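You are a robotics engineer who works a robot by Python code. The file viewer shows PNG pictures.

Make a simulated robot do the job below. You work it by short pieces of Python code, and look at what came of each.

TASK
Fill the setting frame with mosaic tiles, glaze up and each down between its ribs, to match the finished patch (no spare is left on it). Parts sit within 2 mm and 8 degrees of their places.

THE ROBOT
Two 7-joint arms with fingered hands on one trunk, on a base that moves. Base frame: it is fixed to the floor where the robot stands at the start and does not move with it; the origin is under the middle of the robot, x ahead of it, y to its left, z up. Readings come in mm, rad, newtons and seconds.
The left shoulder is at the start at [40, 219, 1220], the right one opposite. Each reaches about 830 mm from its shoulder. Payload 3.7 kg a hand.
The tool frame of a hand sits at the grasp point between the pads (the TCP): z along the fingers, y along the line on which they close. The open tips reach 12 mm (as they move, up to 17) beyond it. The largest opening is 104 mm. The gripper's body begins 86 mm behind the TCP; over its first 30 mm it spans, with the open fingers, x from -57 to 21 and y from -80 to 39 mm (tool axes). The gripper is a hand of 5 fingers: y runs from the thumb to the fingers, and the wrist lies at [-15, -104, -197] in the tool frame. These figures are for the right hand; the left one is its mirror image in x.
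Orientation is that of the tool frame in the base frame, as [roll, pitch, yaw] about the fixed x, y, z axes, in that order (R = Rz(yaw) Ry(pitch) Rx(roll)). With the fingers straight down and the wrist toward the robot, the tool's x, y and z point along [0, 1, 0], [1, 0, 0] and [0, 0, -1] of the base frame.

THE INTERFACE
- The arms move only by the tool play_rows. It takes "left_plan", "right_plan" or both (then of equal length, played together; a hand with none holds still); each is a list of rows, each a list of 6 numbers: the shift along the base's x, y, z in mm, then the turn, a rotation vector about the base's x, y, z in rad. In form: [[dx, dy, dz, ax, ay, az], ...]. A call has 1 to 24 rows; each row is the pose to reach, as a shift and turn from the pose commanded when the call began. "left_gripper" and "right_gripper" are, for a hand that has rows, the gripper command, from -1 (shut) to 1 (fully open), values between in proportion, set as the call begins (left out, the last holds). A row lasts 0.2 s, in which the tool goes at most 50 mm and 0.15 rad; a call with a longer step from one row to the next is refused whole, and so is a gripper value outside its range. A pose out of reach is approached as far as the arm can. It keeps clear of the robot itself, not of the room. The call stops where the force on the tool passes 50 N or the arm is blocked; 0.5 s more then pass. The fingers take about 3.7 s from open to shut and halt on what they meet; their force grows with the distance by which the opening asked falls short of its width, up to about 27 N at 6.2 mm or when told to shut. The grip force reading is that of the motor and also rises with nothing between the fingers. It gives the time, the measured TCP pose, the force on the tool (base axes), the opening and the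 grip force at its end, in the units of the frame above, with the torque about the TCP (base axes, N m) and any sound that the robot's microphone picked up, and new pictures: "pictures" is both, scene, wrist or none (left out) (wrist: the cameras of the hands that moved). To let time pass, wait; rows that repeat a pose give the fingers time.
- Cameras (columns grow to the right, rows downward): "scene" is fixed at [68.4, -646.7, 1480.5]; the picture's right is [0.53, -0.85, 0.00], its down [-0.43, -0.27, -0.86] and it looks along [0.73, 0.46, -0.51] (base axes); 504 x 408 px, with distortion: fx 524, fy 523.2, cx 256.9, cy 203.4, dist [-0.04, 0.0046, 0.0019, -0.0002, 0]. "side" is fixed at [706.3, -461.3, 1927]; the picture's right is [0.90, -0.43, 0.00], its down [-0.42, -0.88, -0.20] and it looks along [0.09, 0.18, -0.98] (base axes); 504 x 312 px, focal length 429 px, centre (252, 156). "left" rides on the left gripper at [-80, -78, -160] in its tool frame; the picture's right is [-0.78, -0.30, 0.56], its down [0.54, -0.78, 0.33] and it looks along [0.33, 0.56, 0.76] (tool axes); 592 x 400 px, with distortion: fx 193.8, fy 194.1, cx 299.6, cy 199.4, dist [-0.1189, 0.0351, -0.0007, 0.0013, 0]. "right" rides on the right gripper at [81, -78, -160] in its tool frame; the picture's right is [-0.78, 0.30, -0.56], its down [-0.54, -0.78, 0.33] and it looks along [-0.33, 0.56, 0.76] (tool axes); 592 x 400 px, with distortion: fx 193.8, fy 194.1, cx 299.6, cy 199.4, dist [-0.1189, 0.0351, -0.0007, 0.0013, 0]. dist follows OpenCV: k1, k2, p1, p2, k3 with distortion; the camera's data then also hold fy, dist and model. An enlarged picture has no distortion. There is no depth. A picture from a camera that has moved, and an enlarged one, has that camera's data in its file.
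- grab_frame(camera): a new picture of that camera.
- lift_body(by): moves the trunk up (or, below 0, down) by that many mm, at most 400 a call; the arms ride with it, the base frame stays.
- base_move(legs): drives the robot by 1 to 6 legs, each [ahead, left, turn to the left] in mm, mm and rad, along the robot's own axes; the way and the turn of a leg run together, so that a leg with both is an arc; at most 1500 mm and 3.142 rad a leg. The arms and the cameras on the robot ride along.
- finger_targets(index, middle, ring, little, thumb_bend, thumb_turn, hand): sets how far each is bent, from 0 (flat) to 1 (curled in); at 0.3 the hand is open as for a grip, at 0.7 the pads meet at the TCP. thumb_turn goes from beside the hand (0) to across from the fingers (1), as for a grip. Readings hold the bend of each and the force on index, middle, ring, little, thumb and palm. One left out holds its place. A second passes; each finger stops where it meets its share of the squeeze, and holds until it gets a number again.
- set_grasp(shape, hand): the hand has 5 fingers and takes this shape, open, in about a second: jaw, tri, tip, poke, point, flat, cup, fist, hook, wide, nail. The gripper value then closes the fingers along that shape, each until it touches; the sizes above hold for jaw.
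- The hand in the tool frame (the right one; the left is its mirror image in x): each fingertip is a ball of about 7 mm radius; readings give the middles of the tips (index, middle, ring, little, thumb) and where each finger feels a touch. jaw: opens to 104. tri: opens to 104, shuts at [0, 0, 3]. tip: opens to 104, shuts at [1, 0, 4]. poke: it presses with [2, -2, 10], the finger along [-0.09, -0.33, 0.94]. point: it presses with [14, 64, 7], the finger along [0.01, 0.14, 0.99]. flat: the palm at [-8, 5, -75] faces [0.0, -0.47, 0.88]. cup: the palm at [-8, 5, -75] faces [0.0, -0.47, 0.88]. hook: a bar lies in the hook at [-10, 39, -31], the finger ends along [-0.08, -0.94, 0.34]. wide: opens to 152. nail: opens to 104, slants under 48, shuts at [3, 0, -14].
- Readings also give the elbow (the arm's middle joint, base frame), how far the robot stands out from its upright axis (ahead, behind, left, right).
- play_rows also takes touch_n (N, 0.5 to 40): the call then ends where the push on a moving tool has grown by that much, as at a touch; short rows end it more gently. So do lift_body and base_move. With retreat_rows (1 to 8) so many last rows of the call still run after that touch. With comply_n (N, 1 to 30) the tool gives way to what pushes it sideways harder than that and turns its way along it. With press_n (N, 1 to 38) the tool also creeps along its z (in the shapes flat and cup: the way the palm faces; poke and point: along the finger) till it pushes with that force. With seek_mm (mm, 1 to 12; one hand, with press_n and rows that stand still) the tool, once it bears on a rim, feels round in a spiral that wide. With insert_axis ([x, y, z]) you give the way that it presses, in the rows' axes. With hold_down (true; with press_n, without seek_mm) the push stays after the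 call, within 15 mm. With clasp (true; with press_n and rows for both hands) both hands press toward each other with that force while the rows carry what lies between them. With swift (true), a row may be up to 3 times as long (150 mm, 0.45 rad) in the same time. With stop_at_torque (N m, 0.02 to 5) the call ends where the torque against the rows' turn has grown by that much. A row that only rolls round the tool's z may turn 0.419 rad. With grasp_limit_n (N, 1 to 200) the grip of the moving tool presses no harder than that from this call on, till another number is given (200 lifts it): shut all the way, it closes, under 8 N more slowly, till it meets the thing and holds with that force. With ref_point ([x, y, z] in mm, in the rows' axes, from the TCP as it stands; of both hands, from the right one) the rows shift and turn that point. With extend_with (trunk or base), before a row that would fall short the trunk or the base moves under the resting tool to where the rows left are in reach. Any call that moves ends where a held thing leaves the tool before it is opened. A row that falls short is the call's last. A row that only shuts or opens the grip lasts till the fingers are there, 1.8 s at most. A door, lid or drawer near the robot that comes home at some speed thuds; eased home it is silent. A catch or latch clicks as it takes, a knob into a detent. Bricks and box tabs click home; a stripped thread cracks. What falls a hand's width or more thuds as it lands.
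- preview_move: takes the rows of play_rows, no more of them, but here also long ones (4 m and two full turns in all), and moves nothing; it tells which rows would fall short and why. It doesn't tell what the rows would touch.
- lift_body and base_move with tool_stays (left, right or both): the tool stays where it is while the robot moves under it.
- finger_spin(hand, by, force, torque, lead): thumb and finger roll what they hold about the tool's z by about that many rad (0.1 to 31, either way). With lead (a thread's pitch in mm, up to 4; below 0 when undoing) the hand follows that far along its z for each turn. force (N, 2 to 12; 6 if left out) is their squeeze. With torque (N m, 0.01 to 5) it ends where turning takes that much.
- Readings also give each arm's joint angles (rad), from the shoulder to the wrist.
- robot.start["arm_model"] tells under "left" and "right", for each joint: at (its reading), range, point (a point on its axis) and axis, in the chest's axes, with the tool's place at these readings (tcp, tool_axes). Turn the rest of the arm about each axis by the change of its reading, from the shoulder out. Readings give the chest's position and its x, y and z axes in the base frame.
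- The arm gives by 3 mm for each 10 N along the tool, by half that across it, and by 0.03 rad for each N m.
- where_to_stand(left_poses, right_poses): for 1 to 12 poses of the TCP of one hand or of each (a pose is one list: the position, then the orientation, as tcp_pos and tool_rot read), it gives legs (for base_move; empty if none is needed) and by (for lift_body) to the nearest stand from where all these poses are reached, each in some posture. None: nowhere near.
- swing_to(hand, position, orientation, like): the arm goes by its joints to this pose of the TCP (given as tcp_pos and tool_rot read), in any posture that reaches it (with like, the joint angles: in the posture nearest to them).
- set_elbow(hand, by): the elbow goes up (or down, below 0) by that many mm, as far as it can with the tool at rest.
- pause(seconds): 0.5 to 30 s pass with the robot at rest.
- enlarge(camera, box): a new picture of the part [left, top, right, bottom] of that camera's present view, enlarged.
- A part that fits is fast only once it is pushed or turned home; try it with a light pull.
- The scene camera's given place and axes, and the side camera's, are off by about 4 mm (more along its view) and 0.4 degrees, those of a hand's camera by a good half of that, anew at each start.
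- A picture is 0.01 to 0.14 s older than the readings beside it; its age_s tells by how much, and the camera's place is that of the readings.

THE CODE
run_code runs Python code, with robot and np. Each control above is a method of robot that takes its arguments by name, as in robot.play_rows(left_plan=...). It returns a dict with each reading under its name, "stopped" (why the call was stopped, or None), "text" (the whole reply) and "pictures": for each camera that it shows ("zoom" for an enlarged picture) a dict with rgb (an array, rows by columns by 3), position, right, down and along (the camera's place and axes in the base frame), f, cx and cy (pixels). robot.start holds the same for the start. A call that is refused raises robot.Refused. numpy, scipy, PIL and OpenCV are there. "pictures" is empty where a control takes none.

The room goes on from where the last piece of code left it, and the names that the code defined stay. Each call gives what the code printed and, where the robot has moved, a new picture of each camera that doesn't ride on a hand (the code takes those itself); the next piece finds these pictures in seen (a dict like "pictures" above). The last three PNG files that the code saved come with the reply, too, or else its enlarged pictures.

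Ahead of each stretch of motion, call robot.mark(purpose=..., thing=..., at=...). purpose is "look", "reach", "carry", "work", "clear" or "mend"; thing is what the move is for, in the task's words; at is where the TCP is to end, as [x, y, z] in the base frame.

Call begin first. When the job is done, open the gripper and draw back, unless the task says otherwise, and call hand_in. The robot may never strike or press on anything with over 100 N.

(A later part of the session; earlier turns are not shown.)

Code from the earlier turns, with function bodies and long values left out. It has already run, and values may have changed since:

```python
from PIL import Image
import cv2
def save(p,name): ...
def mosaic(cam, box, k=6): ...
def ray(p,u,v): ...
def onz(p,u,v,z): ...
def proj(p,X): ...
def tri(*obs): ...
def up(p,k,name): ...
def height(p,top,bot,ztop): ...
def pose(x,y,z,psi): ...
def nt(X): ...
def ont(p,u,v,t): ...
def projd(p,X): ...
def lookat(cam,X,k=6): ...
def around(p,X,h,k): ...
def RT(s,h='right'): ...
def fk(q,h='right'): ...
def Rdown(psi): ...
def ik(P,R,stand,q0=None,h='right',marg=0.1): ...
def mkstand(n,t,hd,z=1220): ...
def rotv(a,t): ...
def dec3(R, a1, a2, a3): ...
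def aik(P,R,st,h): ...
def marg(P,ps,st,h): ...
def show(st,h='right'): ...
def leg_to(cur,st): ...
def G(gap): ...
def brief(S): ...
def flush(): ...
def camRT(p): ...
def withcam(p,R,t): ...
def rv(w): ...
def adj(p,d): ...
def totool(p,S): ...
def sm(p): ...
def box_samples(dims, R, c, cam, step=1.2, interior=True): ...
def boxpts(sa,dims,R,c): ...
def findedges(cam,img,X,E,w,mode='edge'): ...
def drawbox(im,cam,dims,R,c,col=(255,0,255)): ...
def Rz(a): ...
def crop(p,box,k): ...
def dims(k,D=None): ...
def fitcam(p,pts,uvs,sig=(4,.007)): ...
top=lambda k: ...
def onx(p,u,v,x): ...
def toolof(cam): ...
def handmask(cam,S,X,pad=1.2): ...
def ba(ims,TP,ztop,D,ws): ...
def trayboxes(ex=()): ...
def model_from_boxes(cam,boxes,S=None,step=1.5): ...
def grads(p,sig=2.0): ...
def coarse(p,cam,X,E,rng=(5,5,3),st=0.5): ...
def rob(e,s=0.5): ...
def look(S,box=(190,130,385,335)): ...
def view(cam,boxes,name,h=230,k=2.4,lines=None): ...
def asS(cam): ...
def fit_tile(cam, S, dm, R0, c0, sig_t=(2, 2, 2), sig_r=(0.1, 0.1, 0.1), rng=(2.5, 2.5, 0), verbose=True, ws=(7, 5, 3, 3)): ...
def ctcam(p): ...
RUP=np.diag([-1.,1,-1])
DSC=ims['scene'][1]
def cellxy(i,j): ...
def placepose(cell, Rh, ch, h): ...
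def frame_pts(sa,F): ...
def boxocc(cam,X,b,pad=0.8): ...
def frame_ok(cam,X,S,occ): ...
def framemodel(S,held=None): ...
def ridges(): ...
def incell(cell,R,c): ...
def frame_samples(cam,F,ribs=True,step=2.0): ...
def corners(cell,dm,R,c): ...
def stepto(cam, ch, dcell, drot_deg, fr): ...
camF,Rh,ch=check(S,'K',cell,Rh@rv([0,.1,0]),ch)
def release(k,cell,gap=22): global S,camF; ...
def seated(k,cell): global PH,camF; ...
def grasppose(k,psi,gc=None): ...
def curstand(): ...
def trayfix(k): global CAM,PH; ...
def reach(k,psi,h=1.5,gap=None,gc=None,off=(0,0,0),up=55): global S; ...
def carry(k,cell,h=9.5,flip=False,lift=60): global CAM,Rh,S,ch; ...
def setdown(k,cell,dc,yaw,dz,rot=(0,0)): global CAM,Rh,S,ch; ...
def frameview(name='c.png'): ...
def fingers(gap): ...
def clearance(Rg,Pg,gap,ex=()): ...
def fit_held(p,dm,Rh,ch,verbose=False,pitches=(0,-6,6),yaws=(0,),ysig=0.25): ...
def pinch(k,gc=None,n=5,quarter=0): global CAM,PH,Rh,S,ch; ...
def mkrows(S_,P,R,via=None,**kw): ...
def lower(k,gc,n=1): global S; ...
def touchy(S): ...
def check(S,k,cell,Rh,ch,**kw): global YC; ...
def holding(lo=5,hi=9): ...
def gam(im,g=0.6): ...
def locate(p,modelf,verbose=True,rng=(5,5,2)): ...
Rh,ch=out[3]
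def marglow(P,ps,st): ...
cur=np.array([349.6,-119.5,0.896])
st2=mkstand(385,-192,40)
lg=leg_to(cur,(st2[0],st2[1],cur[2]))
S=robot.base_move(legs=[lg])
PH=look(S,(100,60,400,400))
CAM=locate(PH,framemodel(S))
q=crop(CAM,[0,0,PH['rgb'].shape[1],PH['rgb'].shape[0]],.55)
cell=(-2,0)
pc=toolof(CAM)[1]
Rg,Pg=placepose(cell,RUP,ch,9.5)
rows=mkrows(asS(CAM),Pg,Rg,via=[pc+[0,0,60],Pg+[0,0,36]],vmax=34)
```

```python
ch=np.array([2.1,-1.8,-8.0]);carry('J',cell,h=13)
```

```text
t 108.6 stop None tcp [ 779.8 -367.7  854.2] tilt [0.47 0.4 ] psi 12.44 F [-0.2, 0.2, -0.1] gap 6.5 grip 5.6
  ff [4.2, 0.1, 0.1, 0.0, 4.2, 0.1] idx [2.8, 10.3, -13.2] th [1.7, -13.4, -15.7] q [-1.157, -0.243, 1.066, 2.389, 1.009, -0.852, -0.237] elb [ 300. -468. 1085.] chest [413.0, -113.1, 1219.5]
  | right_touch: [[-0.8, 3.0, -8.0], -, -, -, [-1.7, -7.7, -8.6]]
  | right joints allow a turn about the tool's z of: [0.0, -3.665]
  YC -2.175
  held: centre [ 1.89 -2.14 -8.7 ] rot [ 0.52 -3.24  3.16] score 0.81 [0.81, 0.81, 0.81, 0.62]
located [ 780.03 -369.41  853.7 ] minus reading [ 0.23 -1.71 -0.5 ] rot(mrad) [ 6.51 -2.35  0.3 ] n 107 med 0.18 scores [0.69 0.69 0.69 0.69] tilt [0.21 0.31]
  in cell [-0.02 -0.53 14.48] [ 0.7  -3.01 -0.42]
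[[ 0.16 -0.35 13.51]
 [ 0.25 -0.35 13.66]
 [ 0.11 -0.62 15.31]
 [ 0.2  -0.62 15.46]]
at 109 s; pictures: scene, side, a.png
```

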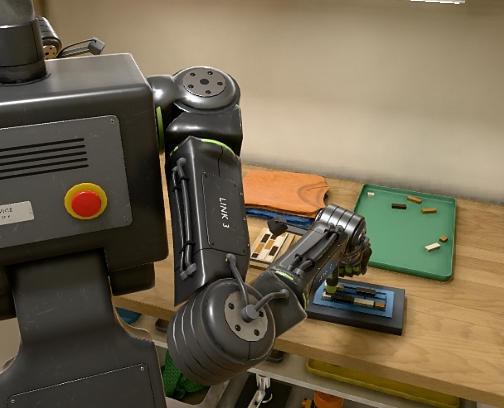

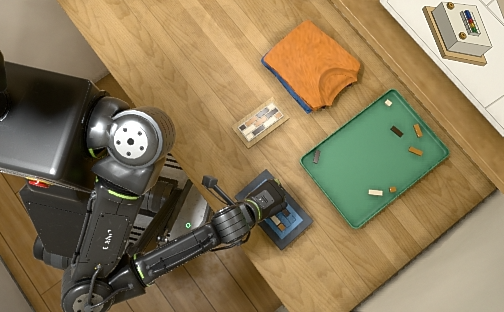

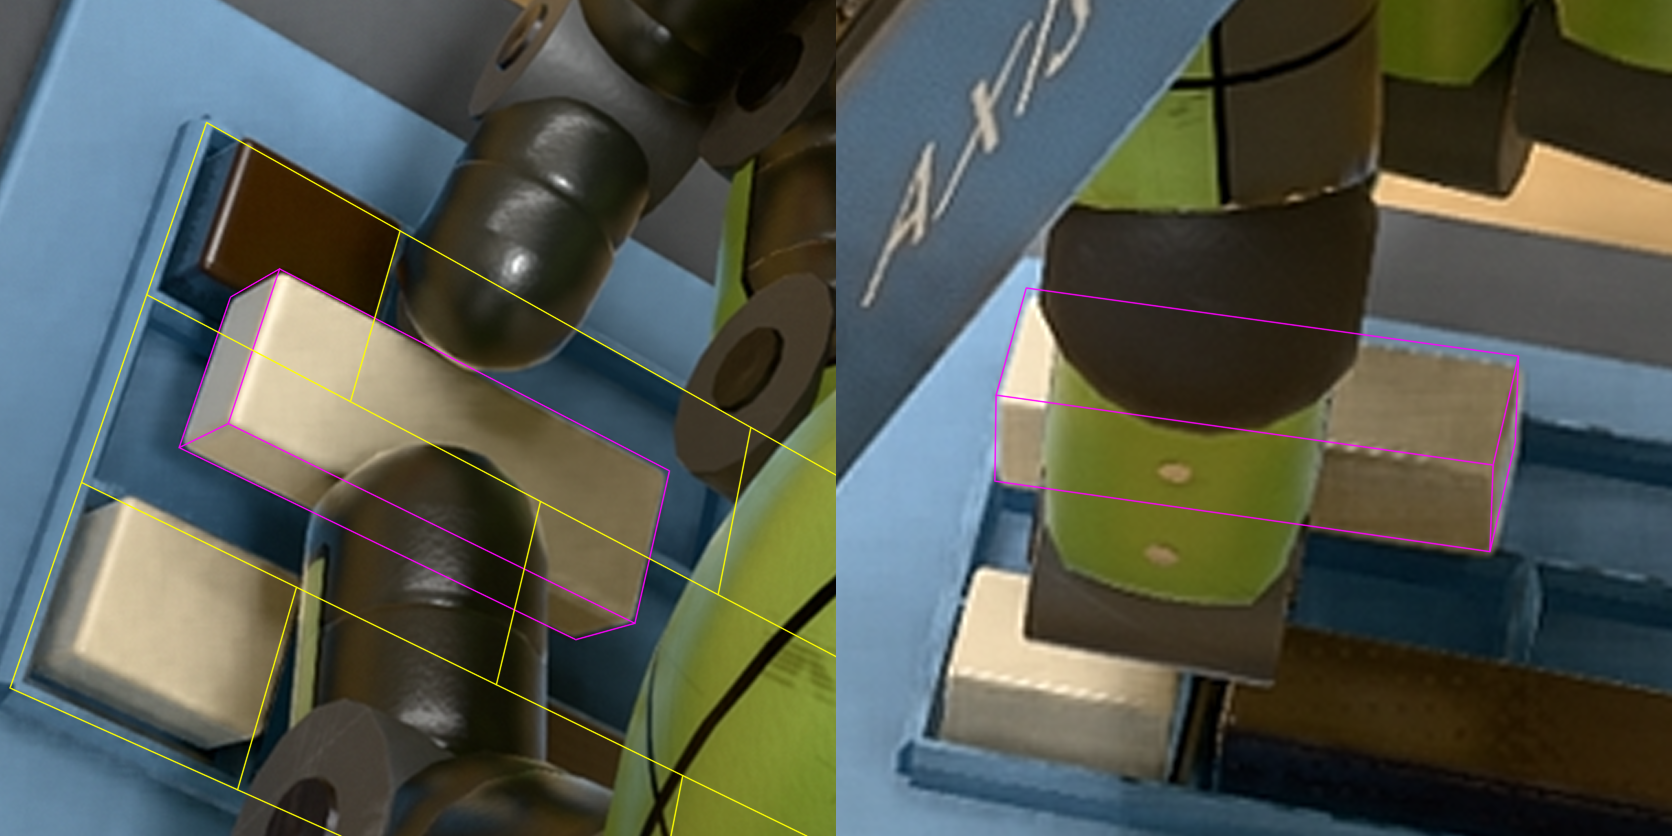

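```python
YC=-1.8
setdown('J',cell,[-0.35,0.25],0.3,10.5,rot=(0,1.5))
```

```text
t 109.7 stop None tcp [ 780.4 -367.6  844.7] tilt [0.3  1.95] psi 12.85 F [-0.2, 0.7, -0.4] gap 6.5 grip 5.3
  ff [4.8, 0.0, 0.0, 0.0, 4.5, 0.0] idx [2.8, 10.3, -13.2] th [1.7, -13.4, -15.7] q [-1.152, -0.232, 1.049, 2.347, 1.045, -0.829, -0.274] elb [ 302. -472. 1083.] chest [412.9, -113.0, 1219.4]
  | right_touch: [[0.2, 5.1, -7.0], -, -, -, [-0.7, -8.2, -7.9]]
  | right joints allow a turn about the tool's z of: [0.0, -3.665]
  YC -1.6749999999999998
  held: centre [ 1.45 -1.7  -7.85] rot [ 0.7  -4.09  2.79] score 0.77 [0.77, 0.77]
located [ 779.44 -369.21  843.59] minus reading [-0.96 -1.61 -1.11] rot(mrad) [ 6.1  -0.53  1.74] n 109 med 0.18 scores [0.71 0.71 0.62 0.62] tilt [-0.21  1.79]
  in cell [ 0.31 -0.63  3.56] [ 0.87 -2.33 -0.42]
[[ 0.44 -0.44  2.77]
 [ 0.52 -0.44  2.96]
 [ 0.41 -0.71  4.17]
 [ 0.49 -0.71  4.35]]
at 110 s; pictures: scene, side, a.png
```

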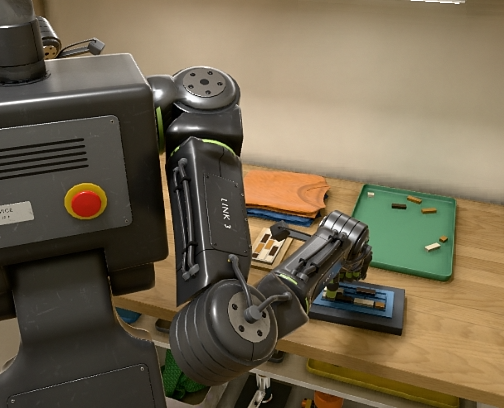

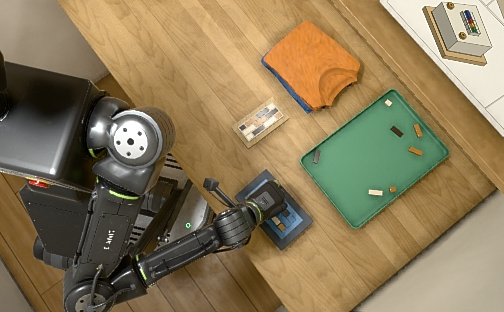

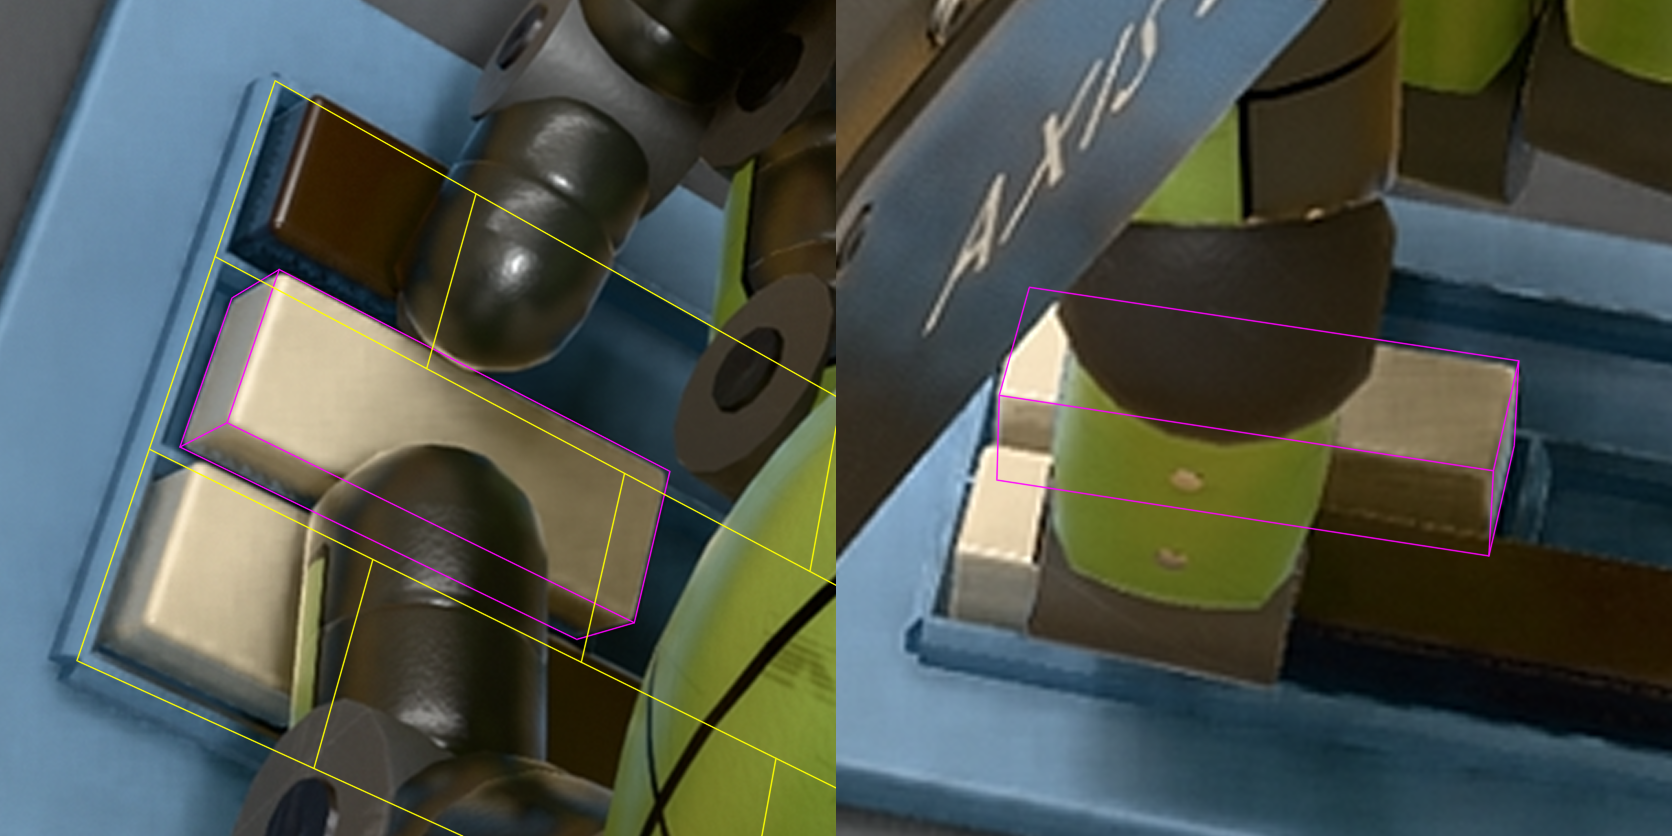

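```python
S=robot.play_rows(right_plan=stepto(CAM,ch,[-0.3,0.55],[0,0,0.3],[(1,-0.8)]));brief(S)
CAM,Rh,ch=check(S,'J',cell,Rh,ch);Rc,pc=toolof(CAM);co=corners(cell,dims('J'),Rc@Rh,pc+Rc@ch)
if np.abs(co[:,:2]).max()<1.0:
    release('J',cell,gap=18);CAM=camF
```

```text
t 110.5 stop None tcp [ 779.9 -367.   842.9] tilt [0.25 1.83] psi 13.3 F [-0.1, 0.7, 1.2] gap 6.9 grip 4.7
  ff [4.3, 0.0, 0.0, 0.1, 4.3, 0.0] idx [2.8, 9.7, -14.3] th [4.0, -13.4, -15.0] q [-1.155, -0.227, 1.045, 2.344, 1.052, -0.827, -0.284] elb [ 305. -474. 1085.] chest [412.8, -113.1, 1219.5]
  | right_touch: [[1.2, 5.6, -8.0], -, -, -, [-0.7, -9.2, -7.1]]
  | right joints allow a turn about the tool's z of: [0.0, -3.665]
  YC -1.7374999999999998
  held: centre [ 1.56 -1.81 -7.54] rot [ 4.45 -4.4   0.85] score 0.8 [0.8, 0.8]
located [ 779.98 -368.96  842.78] minus reading [ 0.08 -1.96 -0.12] rot(mrad) [ 5.77 -1.04  0.13] n 103 med 0.15 scores [0.75 0.75 0.75 0.59] tilt [-0.16  1.81]
  in cell [ 0.11 -0.17  2.44] [ 4.66 -2.71 -1.92]
[[ 0.14  0.77  1.18]
 [ 0.52  0.72  2.16]
 [ 0.08 -0.45  2.75]
 [ 0.46 -0.49  3.74]]
t 113.3 stop None tcp [ 781.2 -368.1  854.4] tilt [0.14 1.8 ] psi 13.3 F [0.8, 0.3, -0.6] gap 18.9 grip 0.0
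  ff [0.0, 0.0, 0.0, 0.1, 0.0, 0.0] idx [2.9, 16.7, -14.7] th [3.1, -17.1, -14.8] q [-1.159, -0.229, 1.082, 2.37, 1.073, -0.86, -0.272] elb [ 301. -473. 1083.] chest [412.9, -113.1, 1219.4]
  | right joints allow a turn about the tool's z of: [0.0, -3.665]
located [ 780.63 -369.46  854.42] minus reading [-0.57 -1.36  0.02] rot(mrad) [ 6.71 -1.86  0.31] n 129 med 0.15 scores [0.69 0.69 0.69 0.64] tilt [-0.19  1.73]
  placed [ 0.03 -0.2   0.3 ] [-0.37 -0.93 -0.38]
at 113 s; pictures: scene, side, a.png
```

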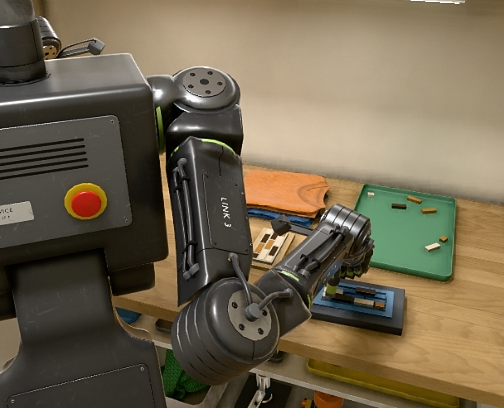

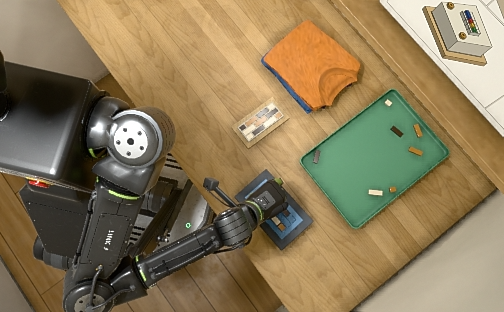

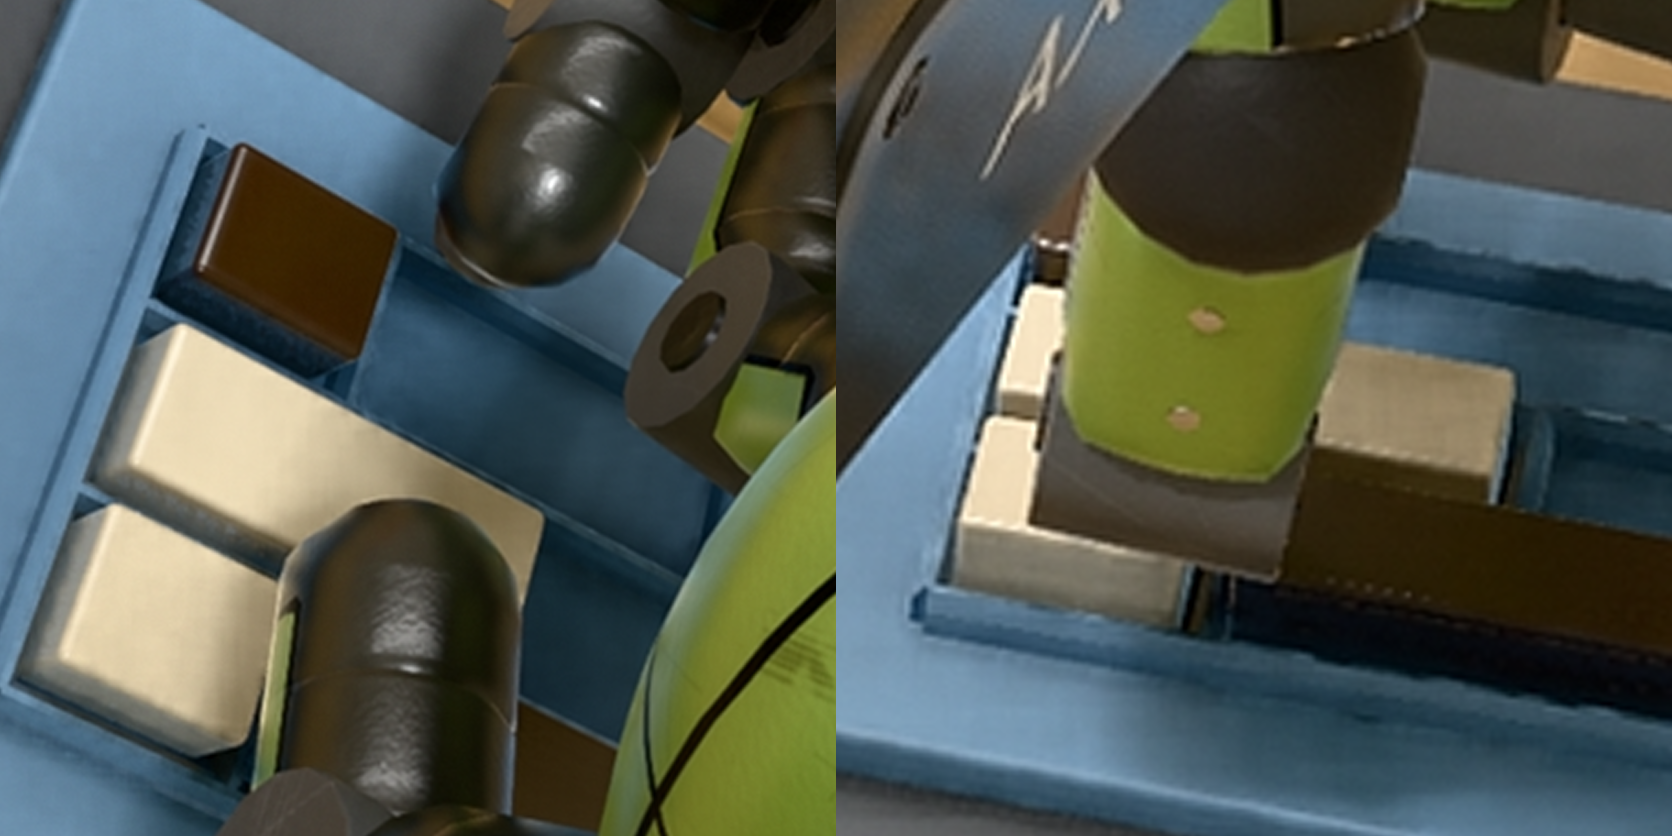

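```python
reach('C',22,h=0,gc=[0.8,-0.3,-7.9],up=58);a_,b_=frameview('c.png')
```

```text
t 117.6 stop None tcp [1173.  -358.3  820.7] tilt [ 0.3  -0.19] psi 21.84 F [0.4, 0.0, 0.7] gap 18.9 grip 0.1
  ff [0.0, 0.1, 0.0, 0.0, 0.0, 0.0] idx [2.9, 16.7, -14.7] th [3.1, -17.1, -14.8] q [-0.302, 0.904, 0.764, 1.077, 1.084, -0.944, -0.41] elb [ 693. -555. 1035.] chest [416.4, -113.8, 1217.9]
  | right joints allow a turn about the tool's z of: [2.094, -0.524]
located [1173.44 -360.68  821.12] minus reading [ 0.44 -2.38  0.42] rot(mrad) [ 5.68 -1.25 -1.35] n 86 med 0.46 scores [0.56 0.56 0.56 0.56] tilt [ 0.07 -0.37]
  tile centre in ct [ 0.28 -0.59 -9.  ]
at 118 s; pictures: scene, side, a.png, c.png
```

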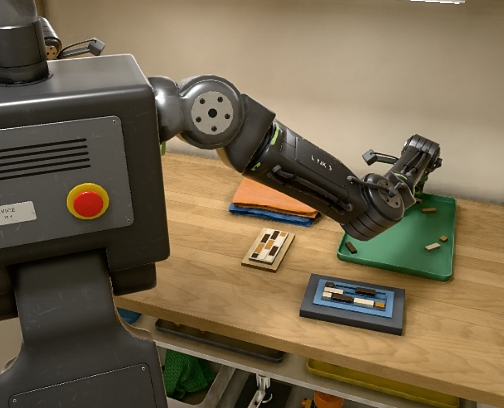

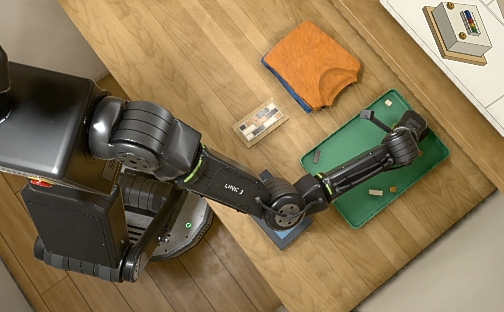

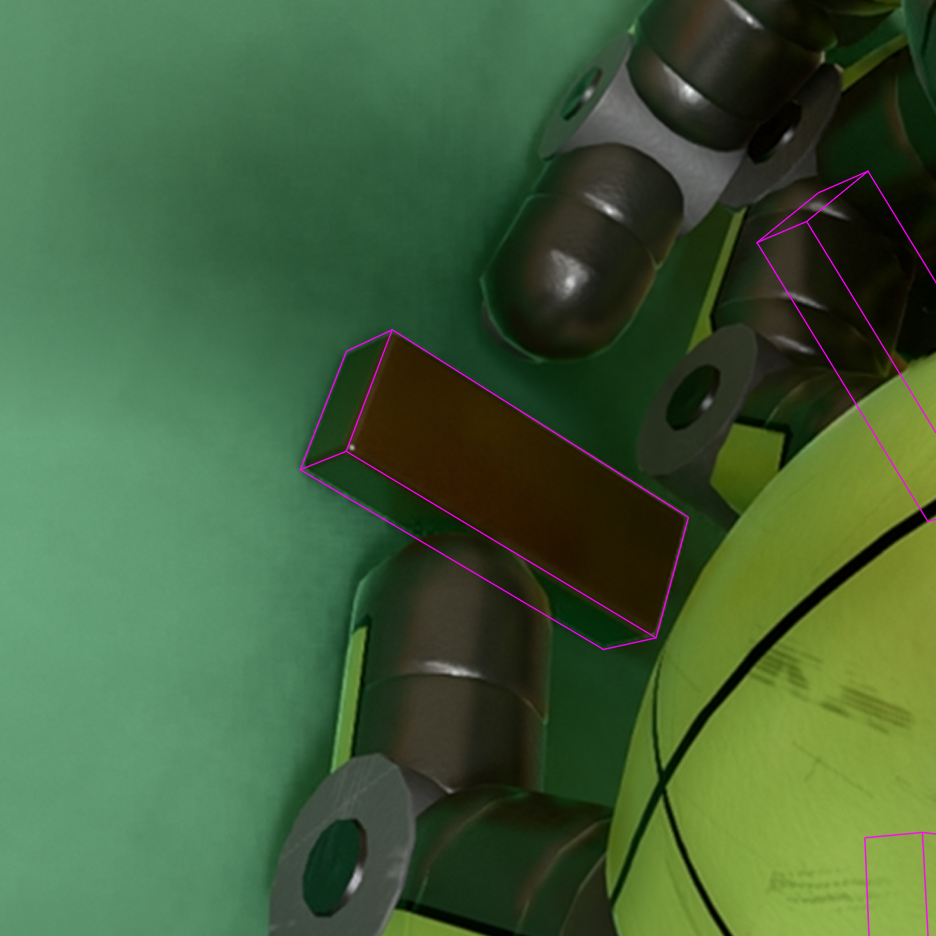

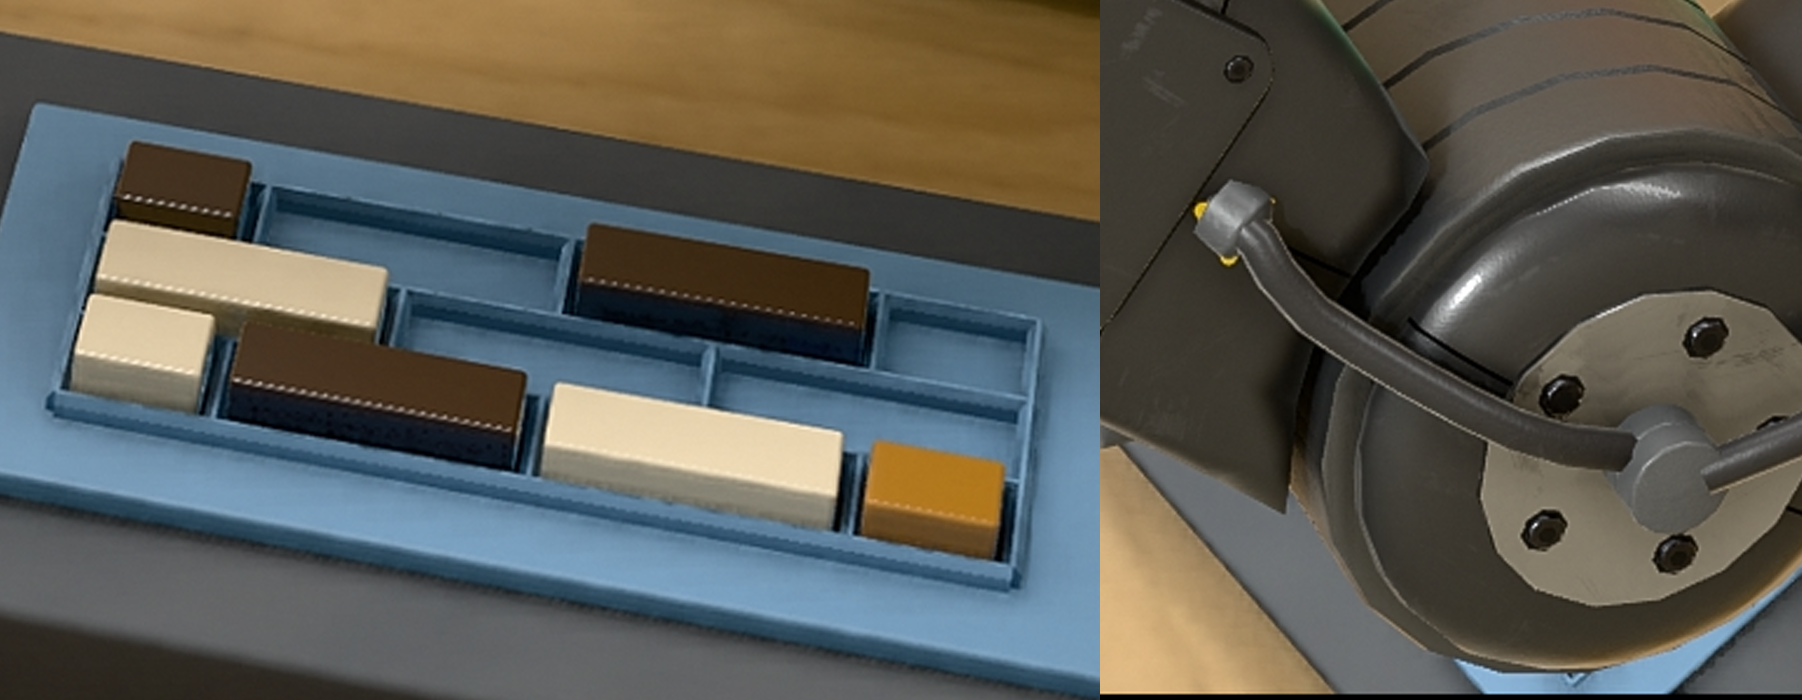

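```python
YC=-2.0;pinch('C',[1.0,-1.0,-8.1])
if holding():
    ch=np.array([ch[0],-2.0,-7.8]);Rh=RUP@Rz(np.radians(1.5));cell=(2,0);carry('C',cell,h=13)
```

```text
t 119.1 stop None tcp [1173.7 -360.3  823.2] tilt [ 0.3  -0.19] psi 21.84 F [0.1, -0.1, 0.2] gap 6.5 grip 4.4
  ff [4.9, 0.0, 0.0, 0.0, 4.9, 0.1] idx [3.8, 9.2, -13.2] th [3.1, -13.3, -15.4] q [-0.302, 0.908, 0.766, 1.073, 1.086, -0.948, -0.412] elb [ 691. -554. 1037.] chest [416.3, -113.8, 1217.9]
  | right_touch: [[-0.4, 3.9, -8.0], -, -, -, [-1.0, -8.3, -7.5]]
  | right joints allow a turn about the tool's z of: [2.094, -0.524]
  held: centre [ 1.66 -2.   -7.44] rot [ 3.86 -0.22  1.45] score 0.76 [0.76, 0.72, 0.7, 0.68]
t 123.6 stop None tcp [ 800.9 -440.3  854.6] tilt [-0.04  0.52] psi 14.51 F [0.8, -1.0, -0.6] gap 6.4 grip 5.3
  ff [4.6, 0.0, 0.0, 0.1, 4.6, 0.1] idx [3.8, 9.2, -13.2] th [3.8, -14.3, -14.3] q [-1.141, -0.12, 1.236, 2.149, 1.295, -0.916, -0.48] elb [ 323. -504. 1082.] chest [412.9, -114.2, 1219.1]
  | right_touch: [[0.7, 3.8, -7.5], -, -, -, [-0.8, -7.8, -6.7]]
  | right joints allow a turn about the tool's z of: [0.524, -3.142]
  YC -2.0
  held: centre [ 1.65 -2.05 -6.99] rot [ 2.11 -0.58  1.43] score 0.64 [0.54, 0.53, 0.49, 0.47]
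located [ 800.72 -442.3   854.44] minus reading [-0.18 -2.   -0.16] rot(mrad) [ 9.31  2.65 -3.05] n 330 med 0.17 scores [0.8  0.8  0.79 0.79] tilt [-0.69  0.49]
  in cell [ 0.04 -0.62 13.54] [1.57 0.07 0.05]
[[ 0.05 -0.52 13.4 ]
 [ 0.04 -0.53 13.73]
 [ 0.04 -0.5  13.36]
 [ 0.03 -0.5  13.69]]
at 124 s; pictures: scene, side, a.png
```

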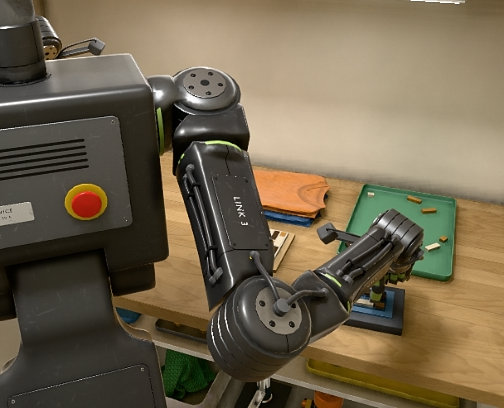

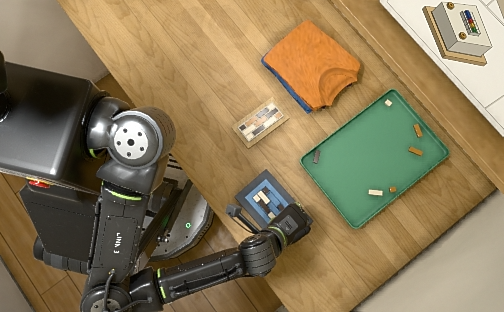

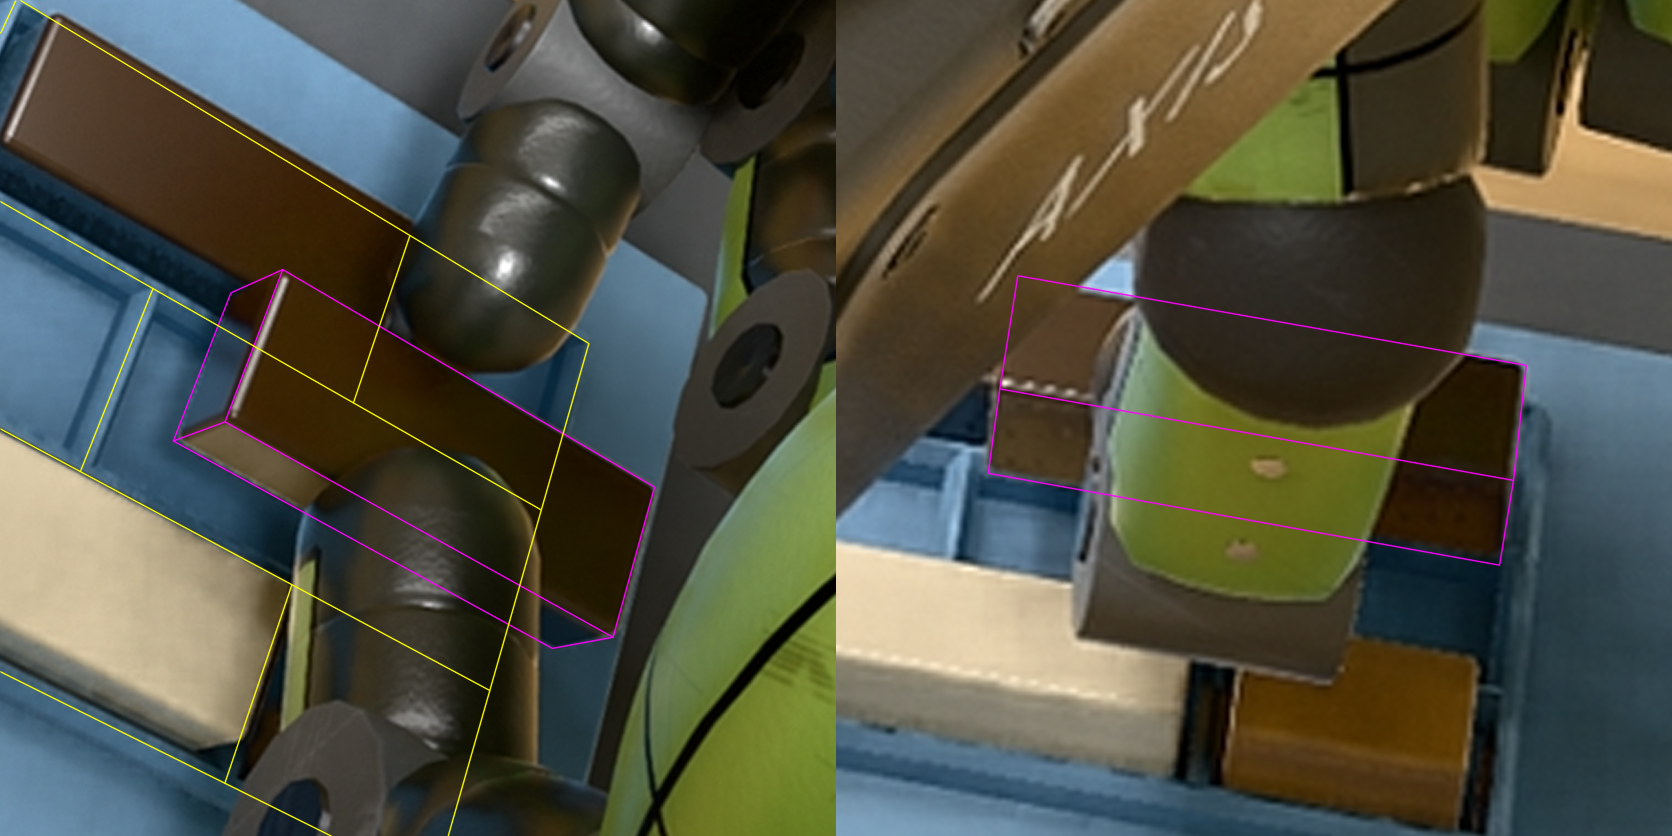

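```python
def okdrop(k,lim=0.9,hmax=4.2):
    Rc,pc=toolof(CAM);co=corners(cell,dims(k),Rc@Rh,pc+Rc@ch);return np.abs(co[:,:2]).max()<lim and co[:,2].max()<hmax
import shutil
setdown('C',cell,[0.0,0.55],0,10.8);shutil.copy('a.png','b.png')
if okdrop('C'):
    release('C',cell,gap=20);CAM=camF
```

```text
t 124.9 stop None tcp [ 802.6 -439.1  844.1] tilt [-0.04  0.52] psi 14.51 F [0.6, -0.6, 1.3] gap 6.5 grip 4.6
  ff [6.8, 0.0, 0.1, 0.0, 5.2, 0.0] idx [3.8, 9.2, -13.2] th [3.8, -14.3, -14.3] q [-1.143, -0.112, 1.199, 2.128, 1.283, -0.88, -0.487] elb [ 325. -504. 1084.] chest [412.9, -114.2, 1219.5]
  | right_touch: [[1.2, 6.0, -7.8], -, -, -, [-0.3, -7.7, -7.5]]
  | right joints allow a turn about the tool's z of: [0.524, -3.316]
  YC -1.425
  held: centre [ 2.13 -1.46 -5.95] rot [4.14 4.35 3.28] score 0.69 [0.6, 0.59]
located [ 802.05 -441.23  843.72] minus reading [-0.55 -2.13 -0.38] rot(mrad) [11.6   2.65 -2.83] n 297 med 0.15 scores [0.8  0.79 0.79 0.79] tilt [-0.64  0.5 ]
  in cell [-1.1   1.55  1.79] [3.72 4.97 1.87]
[[-1.18  1.19  2.88]
 [-1.54  1.16  3.68]
 [-1.33  2.41 -0.06]
 [-1.69  2.38  0.74]]
at 125 s; pictures: scene, side, a.png, b.png
```

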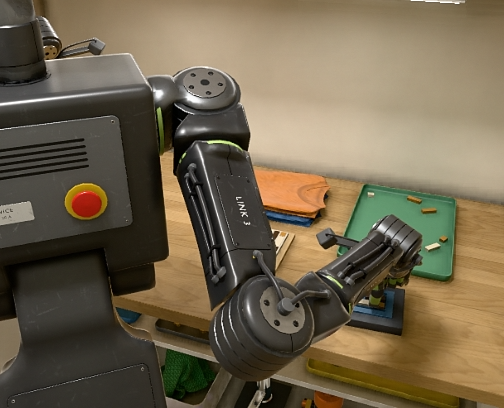

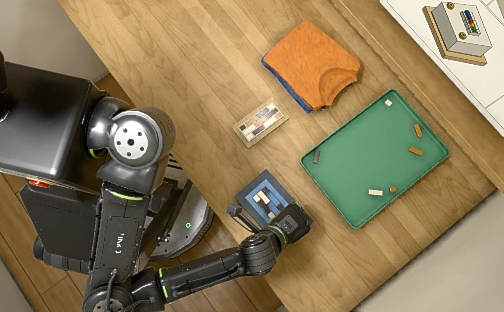

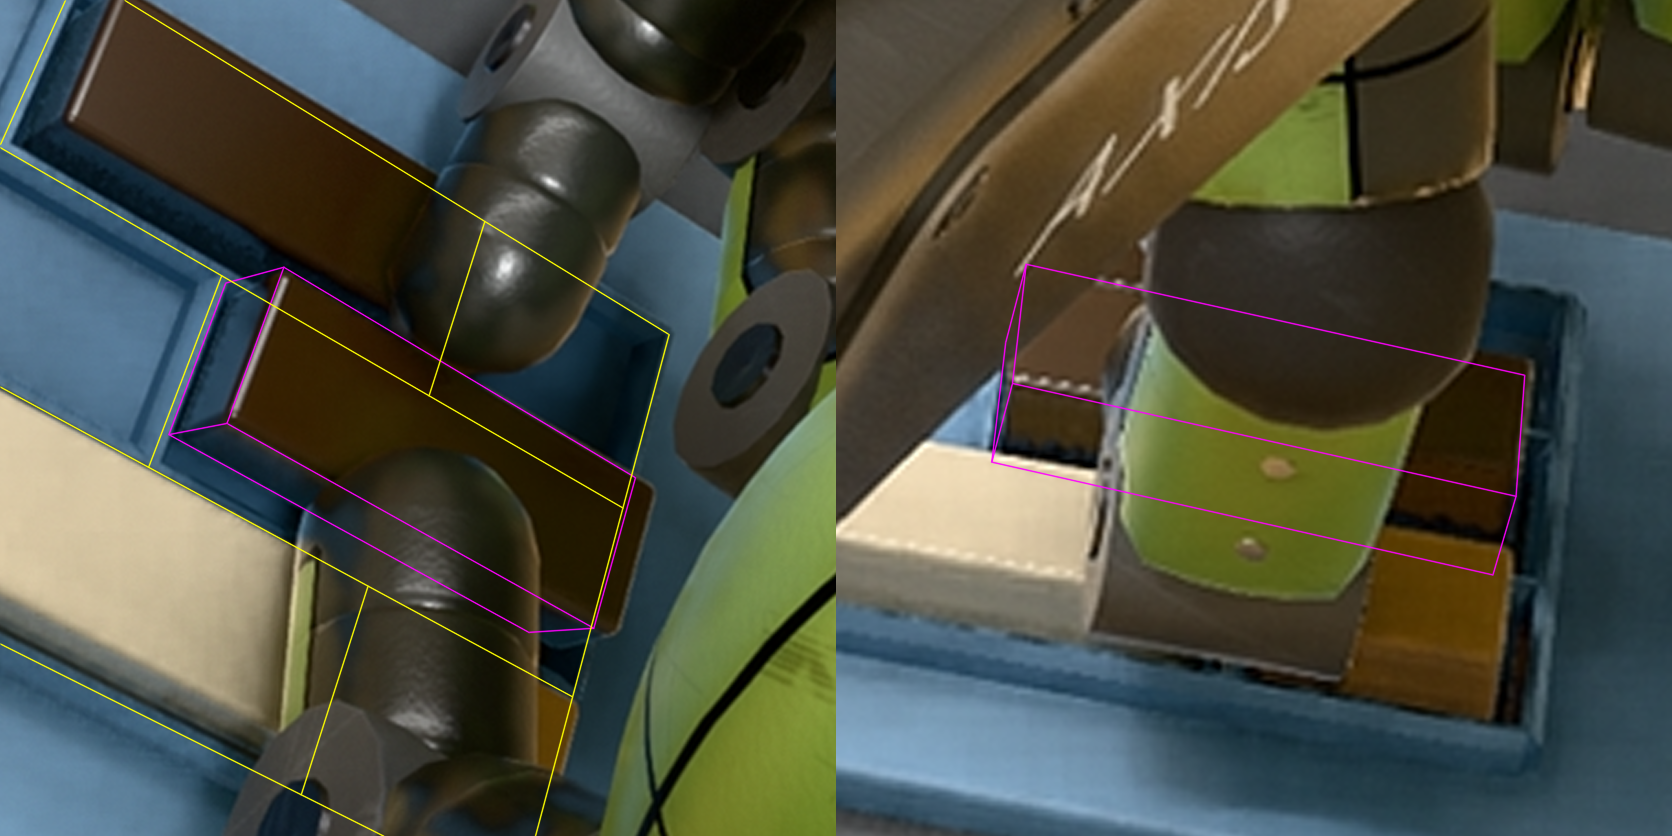

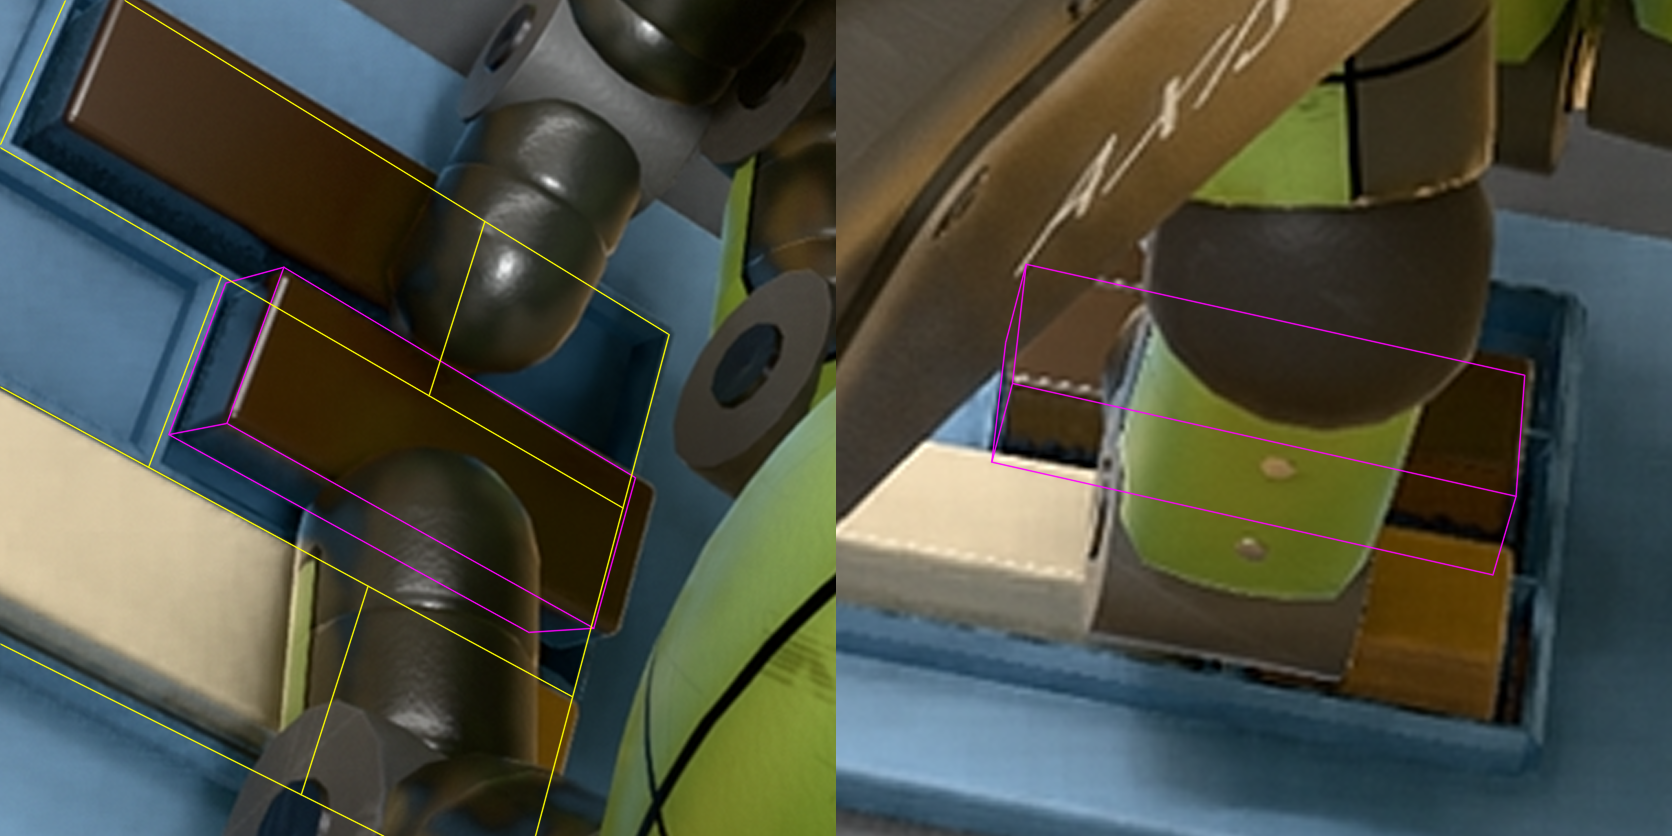

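```python
ch=np.array([1.65,-2.05,-6.99]);Rh=RUP@rv(np.radians([2.1,-1.0,1.43]))
def recheck(k):
    global PH,CAM
    PH=look(S,(150,130,400,335));CAM=locate(PH,framemodel(S,(dims(k),Rh,ch)));Rc,pc=toolof(CAM)
    print('  in cell',*incell(cell,Rc@Rh,pc+Rc@ch));print(corners(cell,dims(k),Rc@Rh,pc+Rc@ch))
    a=view(CAM,[(dims(k),Rc@Rh,pc+Rc@ch)],None,h=190,k=2.2,lines=ridges())['rgb']
    q=around(adj(lookat('scene',pc),DSC),pc+Rc@ch,95,4.4);drawbox(q['rgb'],q,dims(k),Rc@Rh,pc+Rc@ch);Image.fromarray(gam(np.hstack([a,q['rgb']]),.75)).save('b.png')
S=robot.play_rows(right_plan=stepto(CAM,ch,[0.5,-0.8],[0,0,0],[(1,0.2)]));brief(S);recheck('C')
if okdrop('C'):
    release('C',cell,gap=20);CAM=camF
```

```text
t 125.5 stop None tcp [ 802.4 -441.4  844.9] tilt [-0.04  0.52] psi 14.51 F [0.7, -0.2, 0.2] gap 6.4 grip 5.5
  ff [5.6, 0.1, 0.1, 0.1, 4.7, 0.0] idx [3.8, 9.2, -13.2] th [1.6, -13.9, -15.1] q [-1.145, -0.113, 1.201, 2.124, 1.288, -0.878, -0.492] elb [ 325. -502. 1082.] chest [412.9, -114.1, 1219.5]
  | right_touch: [[-0.3, 4.0, -7.0], -, -, -, [-0.4, -8.9, -8.1]]
  | right joints allow a turn about the tool's z of: [0.349, -3.316]
located [ 801.78 -442.29  843.71] minus reading [-0.62 -0.89 -1.19] rot(mrad) [ 9.04  2.92 -2.23] n 312 med 0.13 scores [0.81 0.81 0.81 0.81] tilt [-0.7   0.51]
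  in cell [0.33 0.4  2.81] [ 1.55 -0.35  0.07]
[[0.36 0.49 2.55]
 [0.34 0.49 2.87]
 [0.36 0.53 2.76]
 [0.34 0.53 3.08]]
t 127.6 stop None tcp [ 801.7 -440.4  855.6] tilt [-0.04  0.52] psi 14.51 F [-0.4, -0.5, 0.1] gap 19.5 grip 0.1
  ff [0.0, 0.1, 0.0, 0.1, 0.1, 0.0] idx [2.8, 16.6, -12.7] th [2.3, -17.3, -15.2] q [-1.166, -0.112, 1.222, 2.149, 1.306, -0.892, -0.471] elb [ 327. -502. 1088.] chest [413.0, -114.2, 1219.5]
  | right joints allow a turn about the tool's z of: [0.524, -2.967]
located [ 801.89 -441.99  855.47] minus reading [ 0.19 -1.59 -0.13] rot(mrad) [ 8.71  4.18 -1.94] n 350 med 0.18 scores [0.78 0.78 0.78 0.78] tilt [-0.69  0.56]
  placed [-0.48 -0.02  0.31] [1.36 3.92 1.7 ]
at 128 s; pictures: scene, side, b.png, a.png
```

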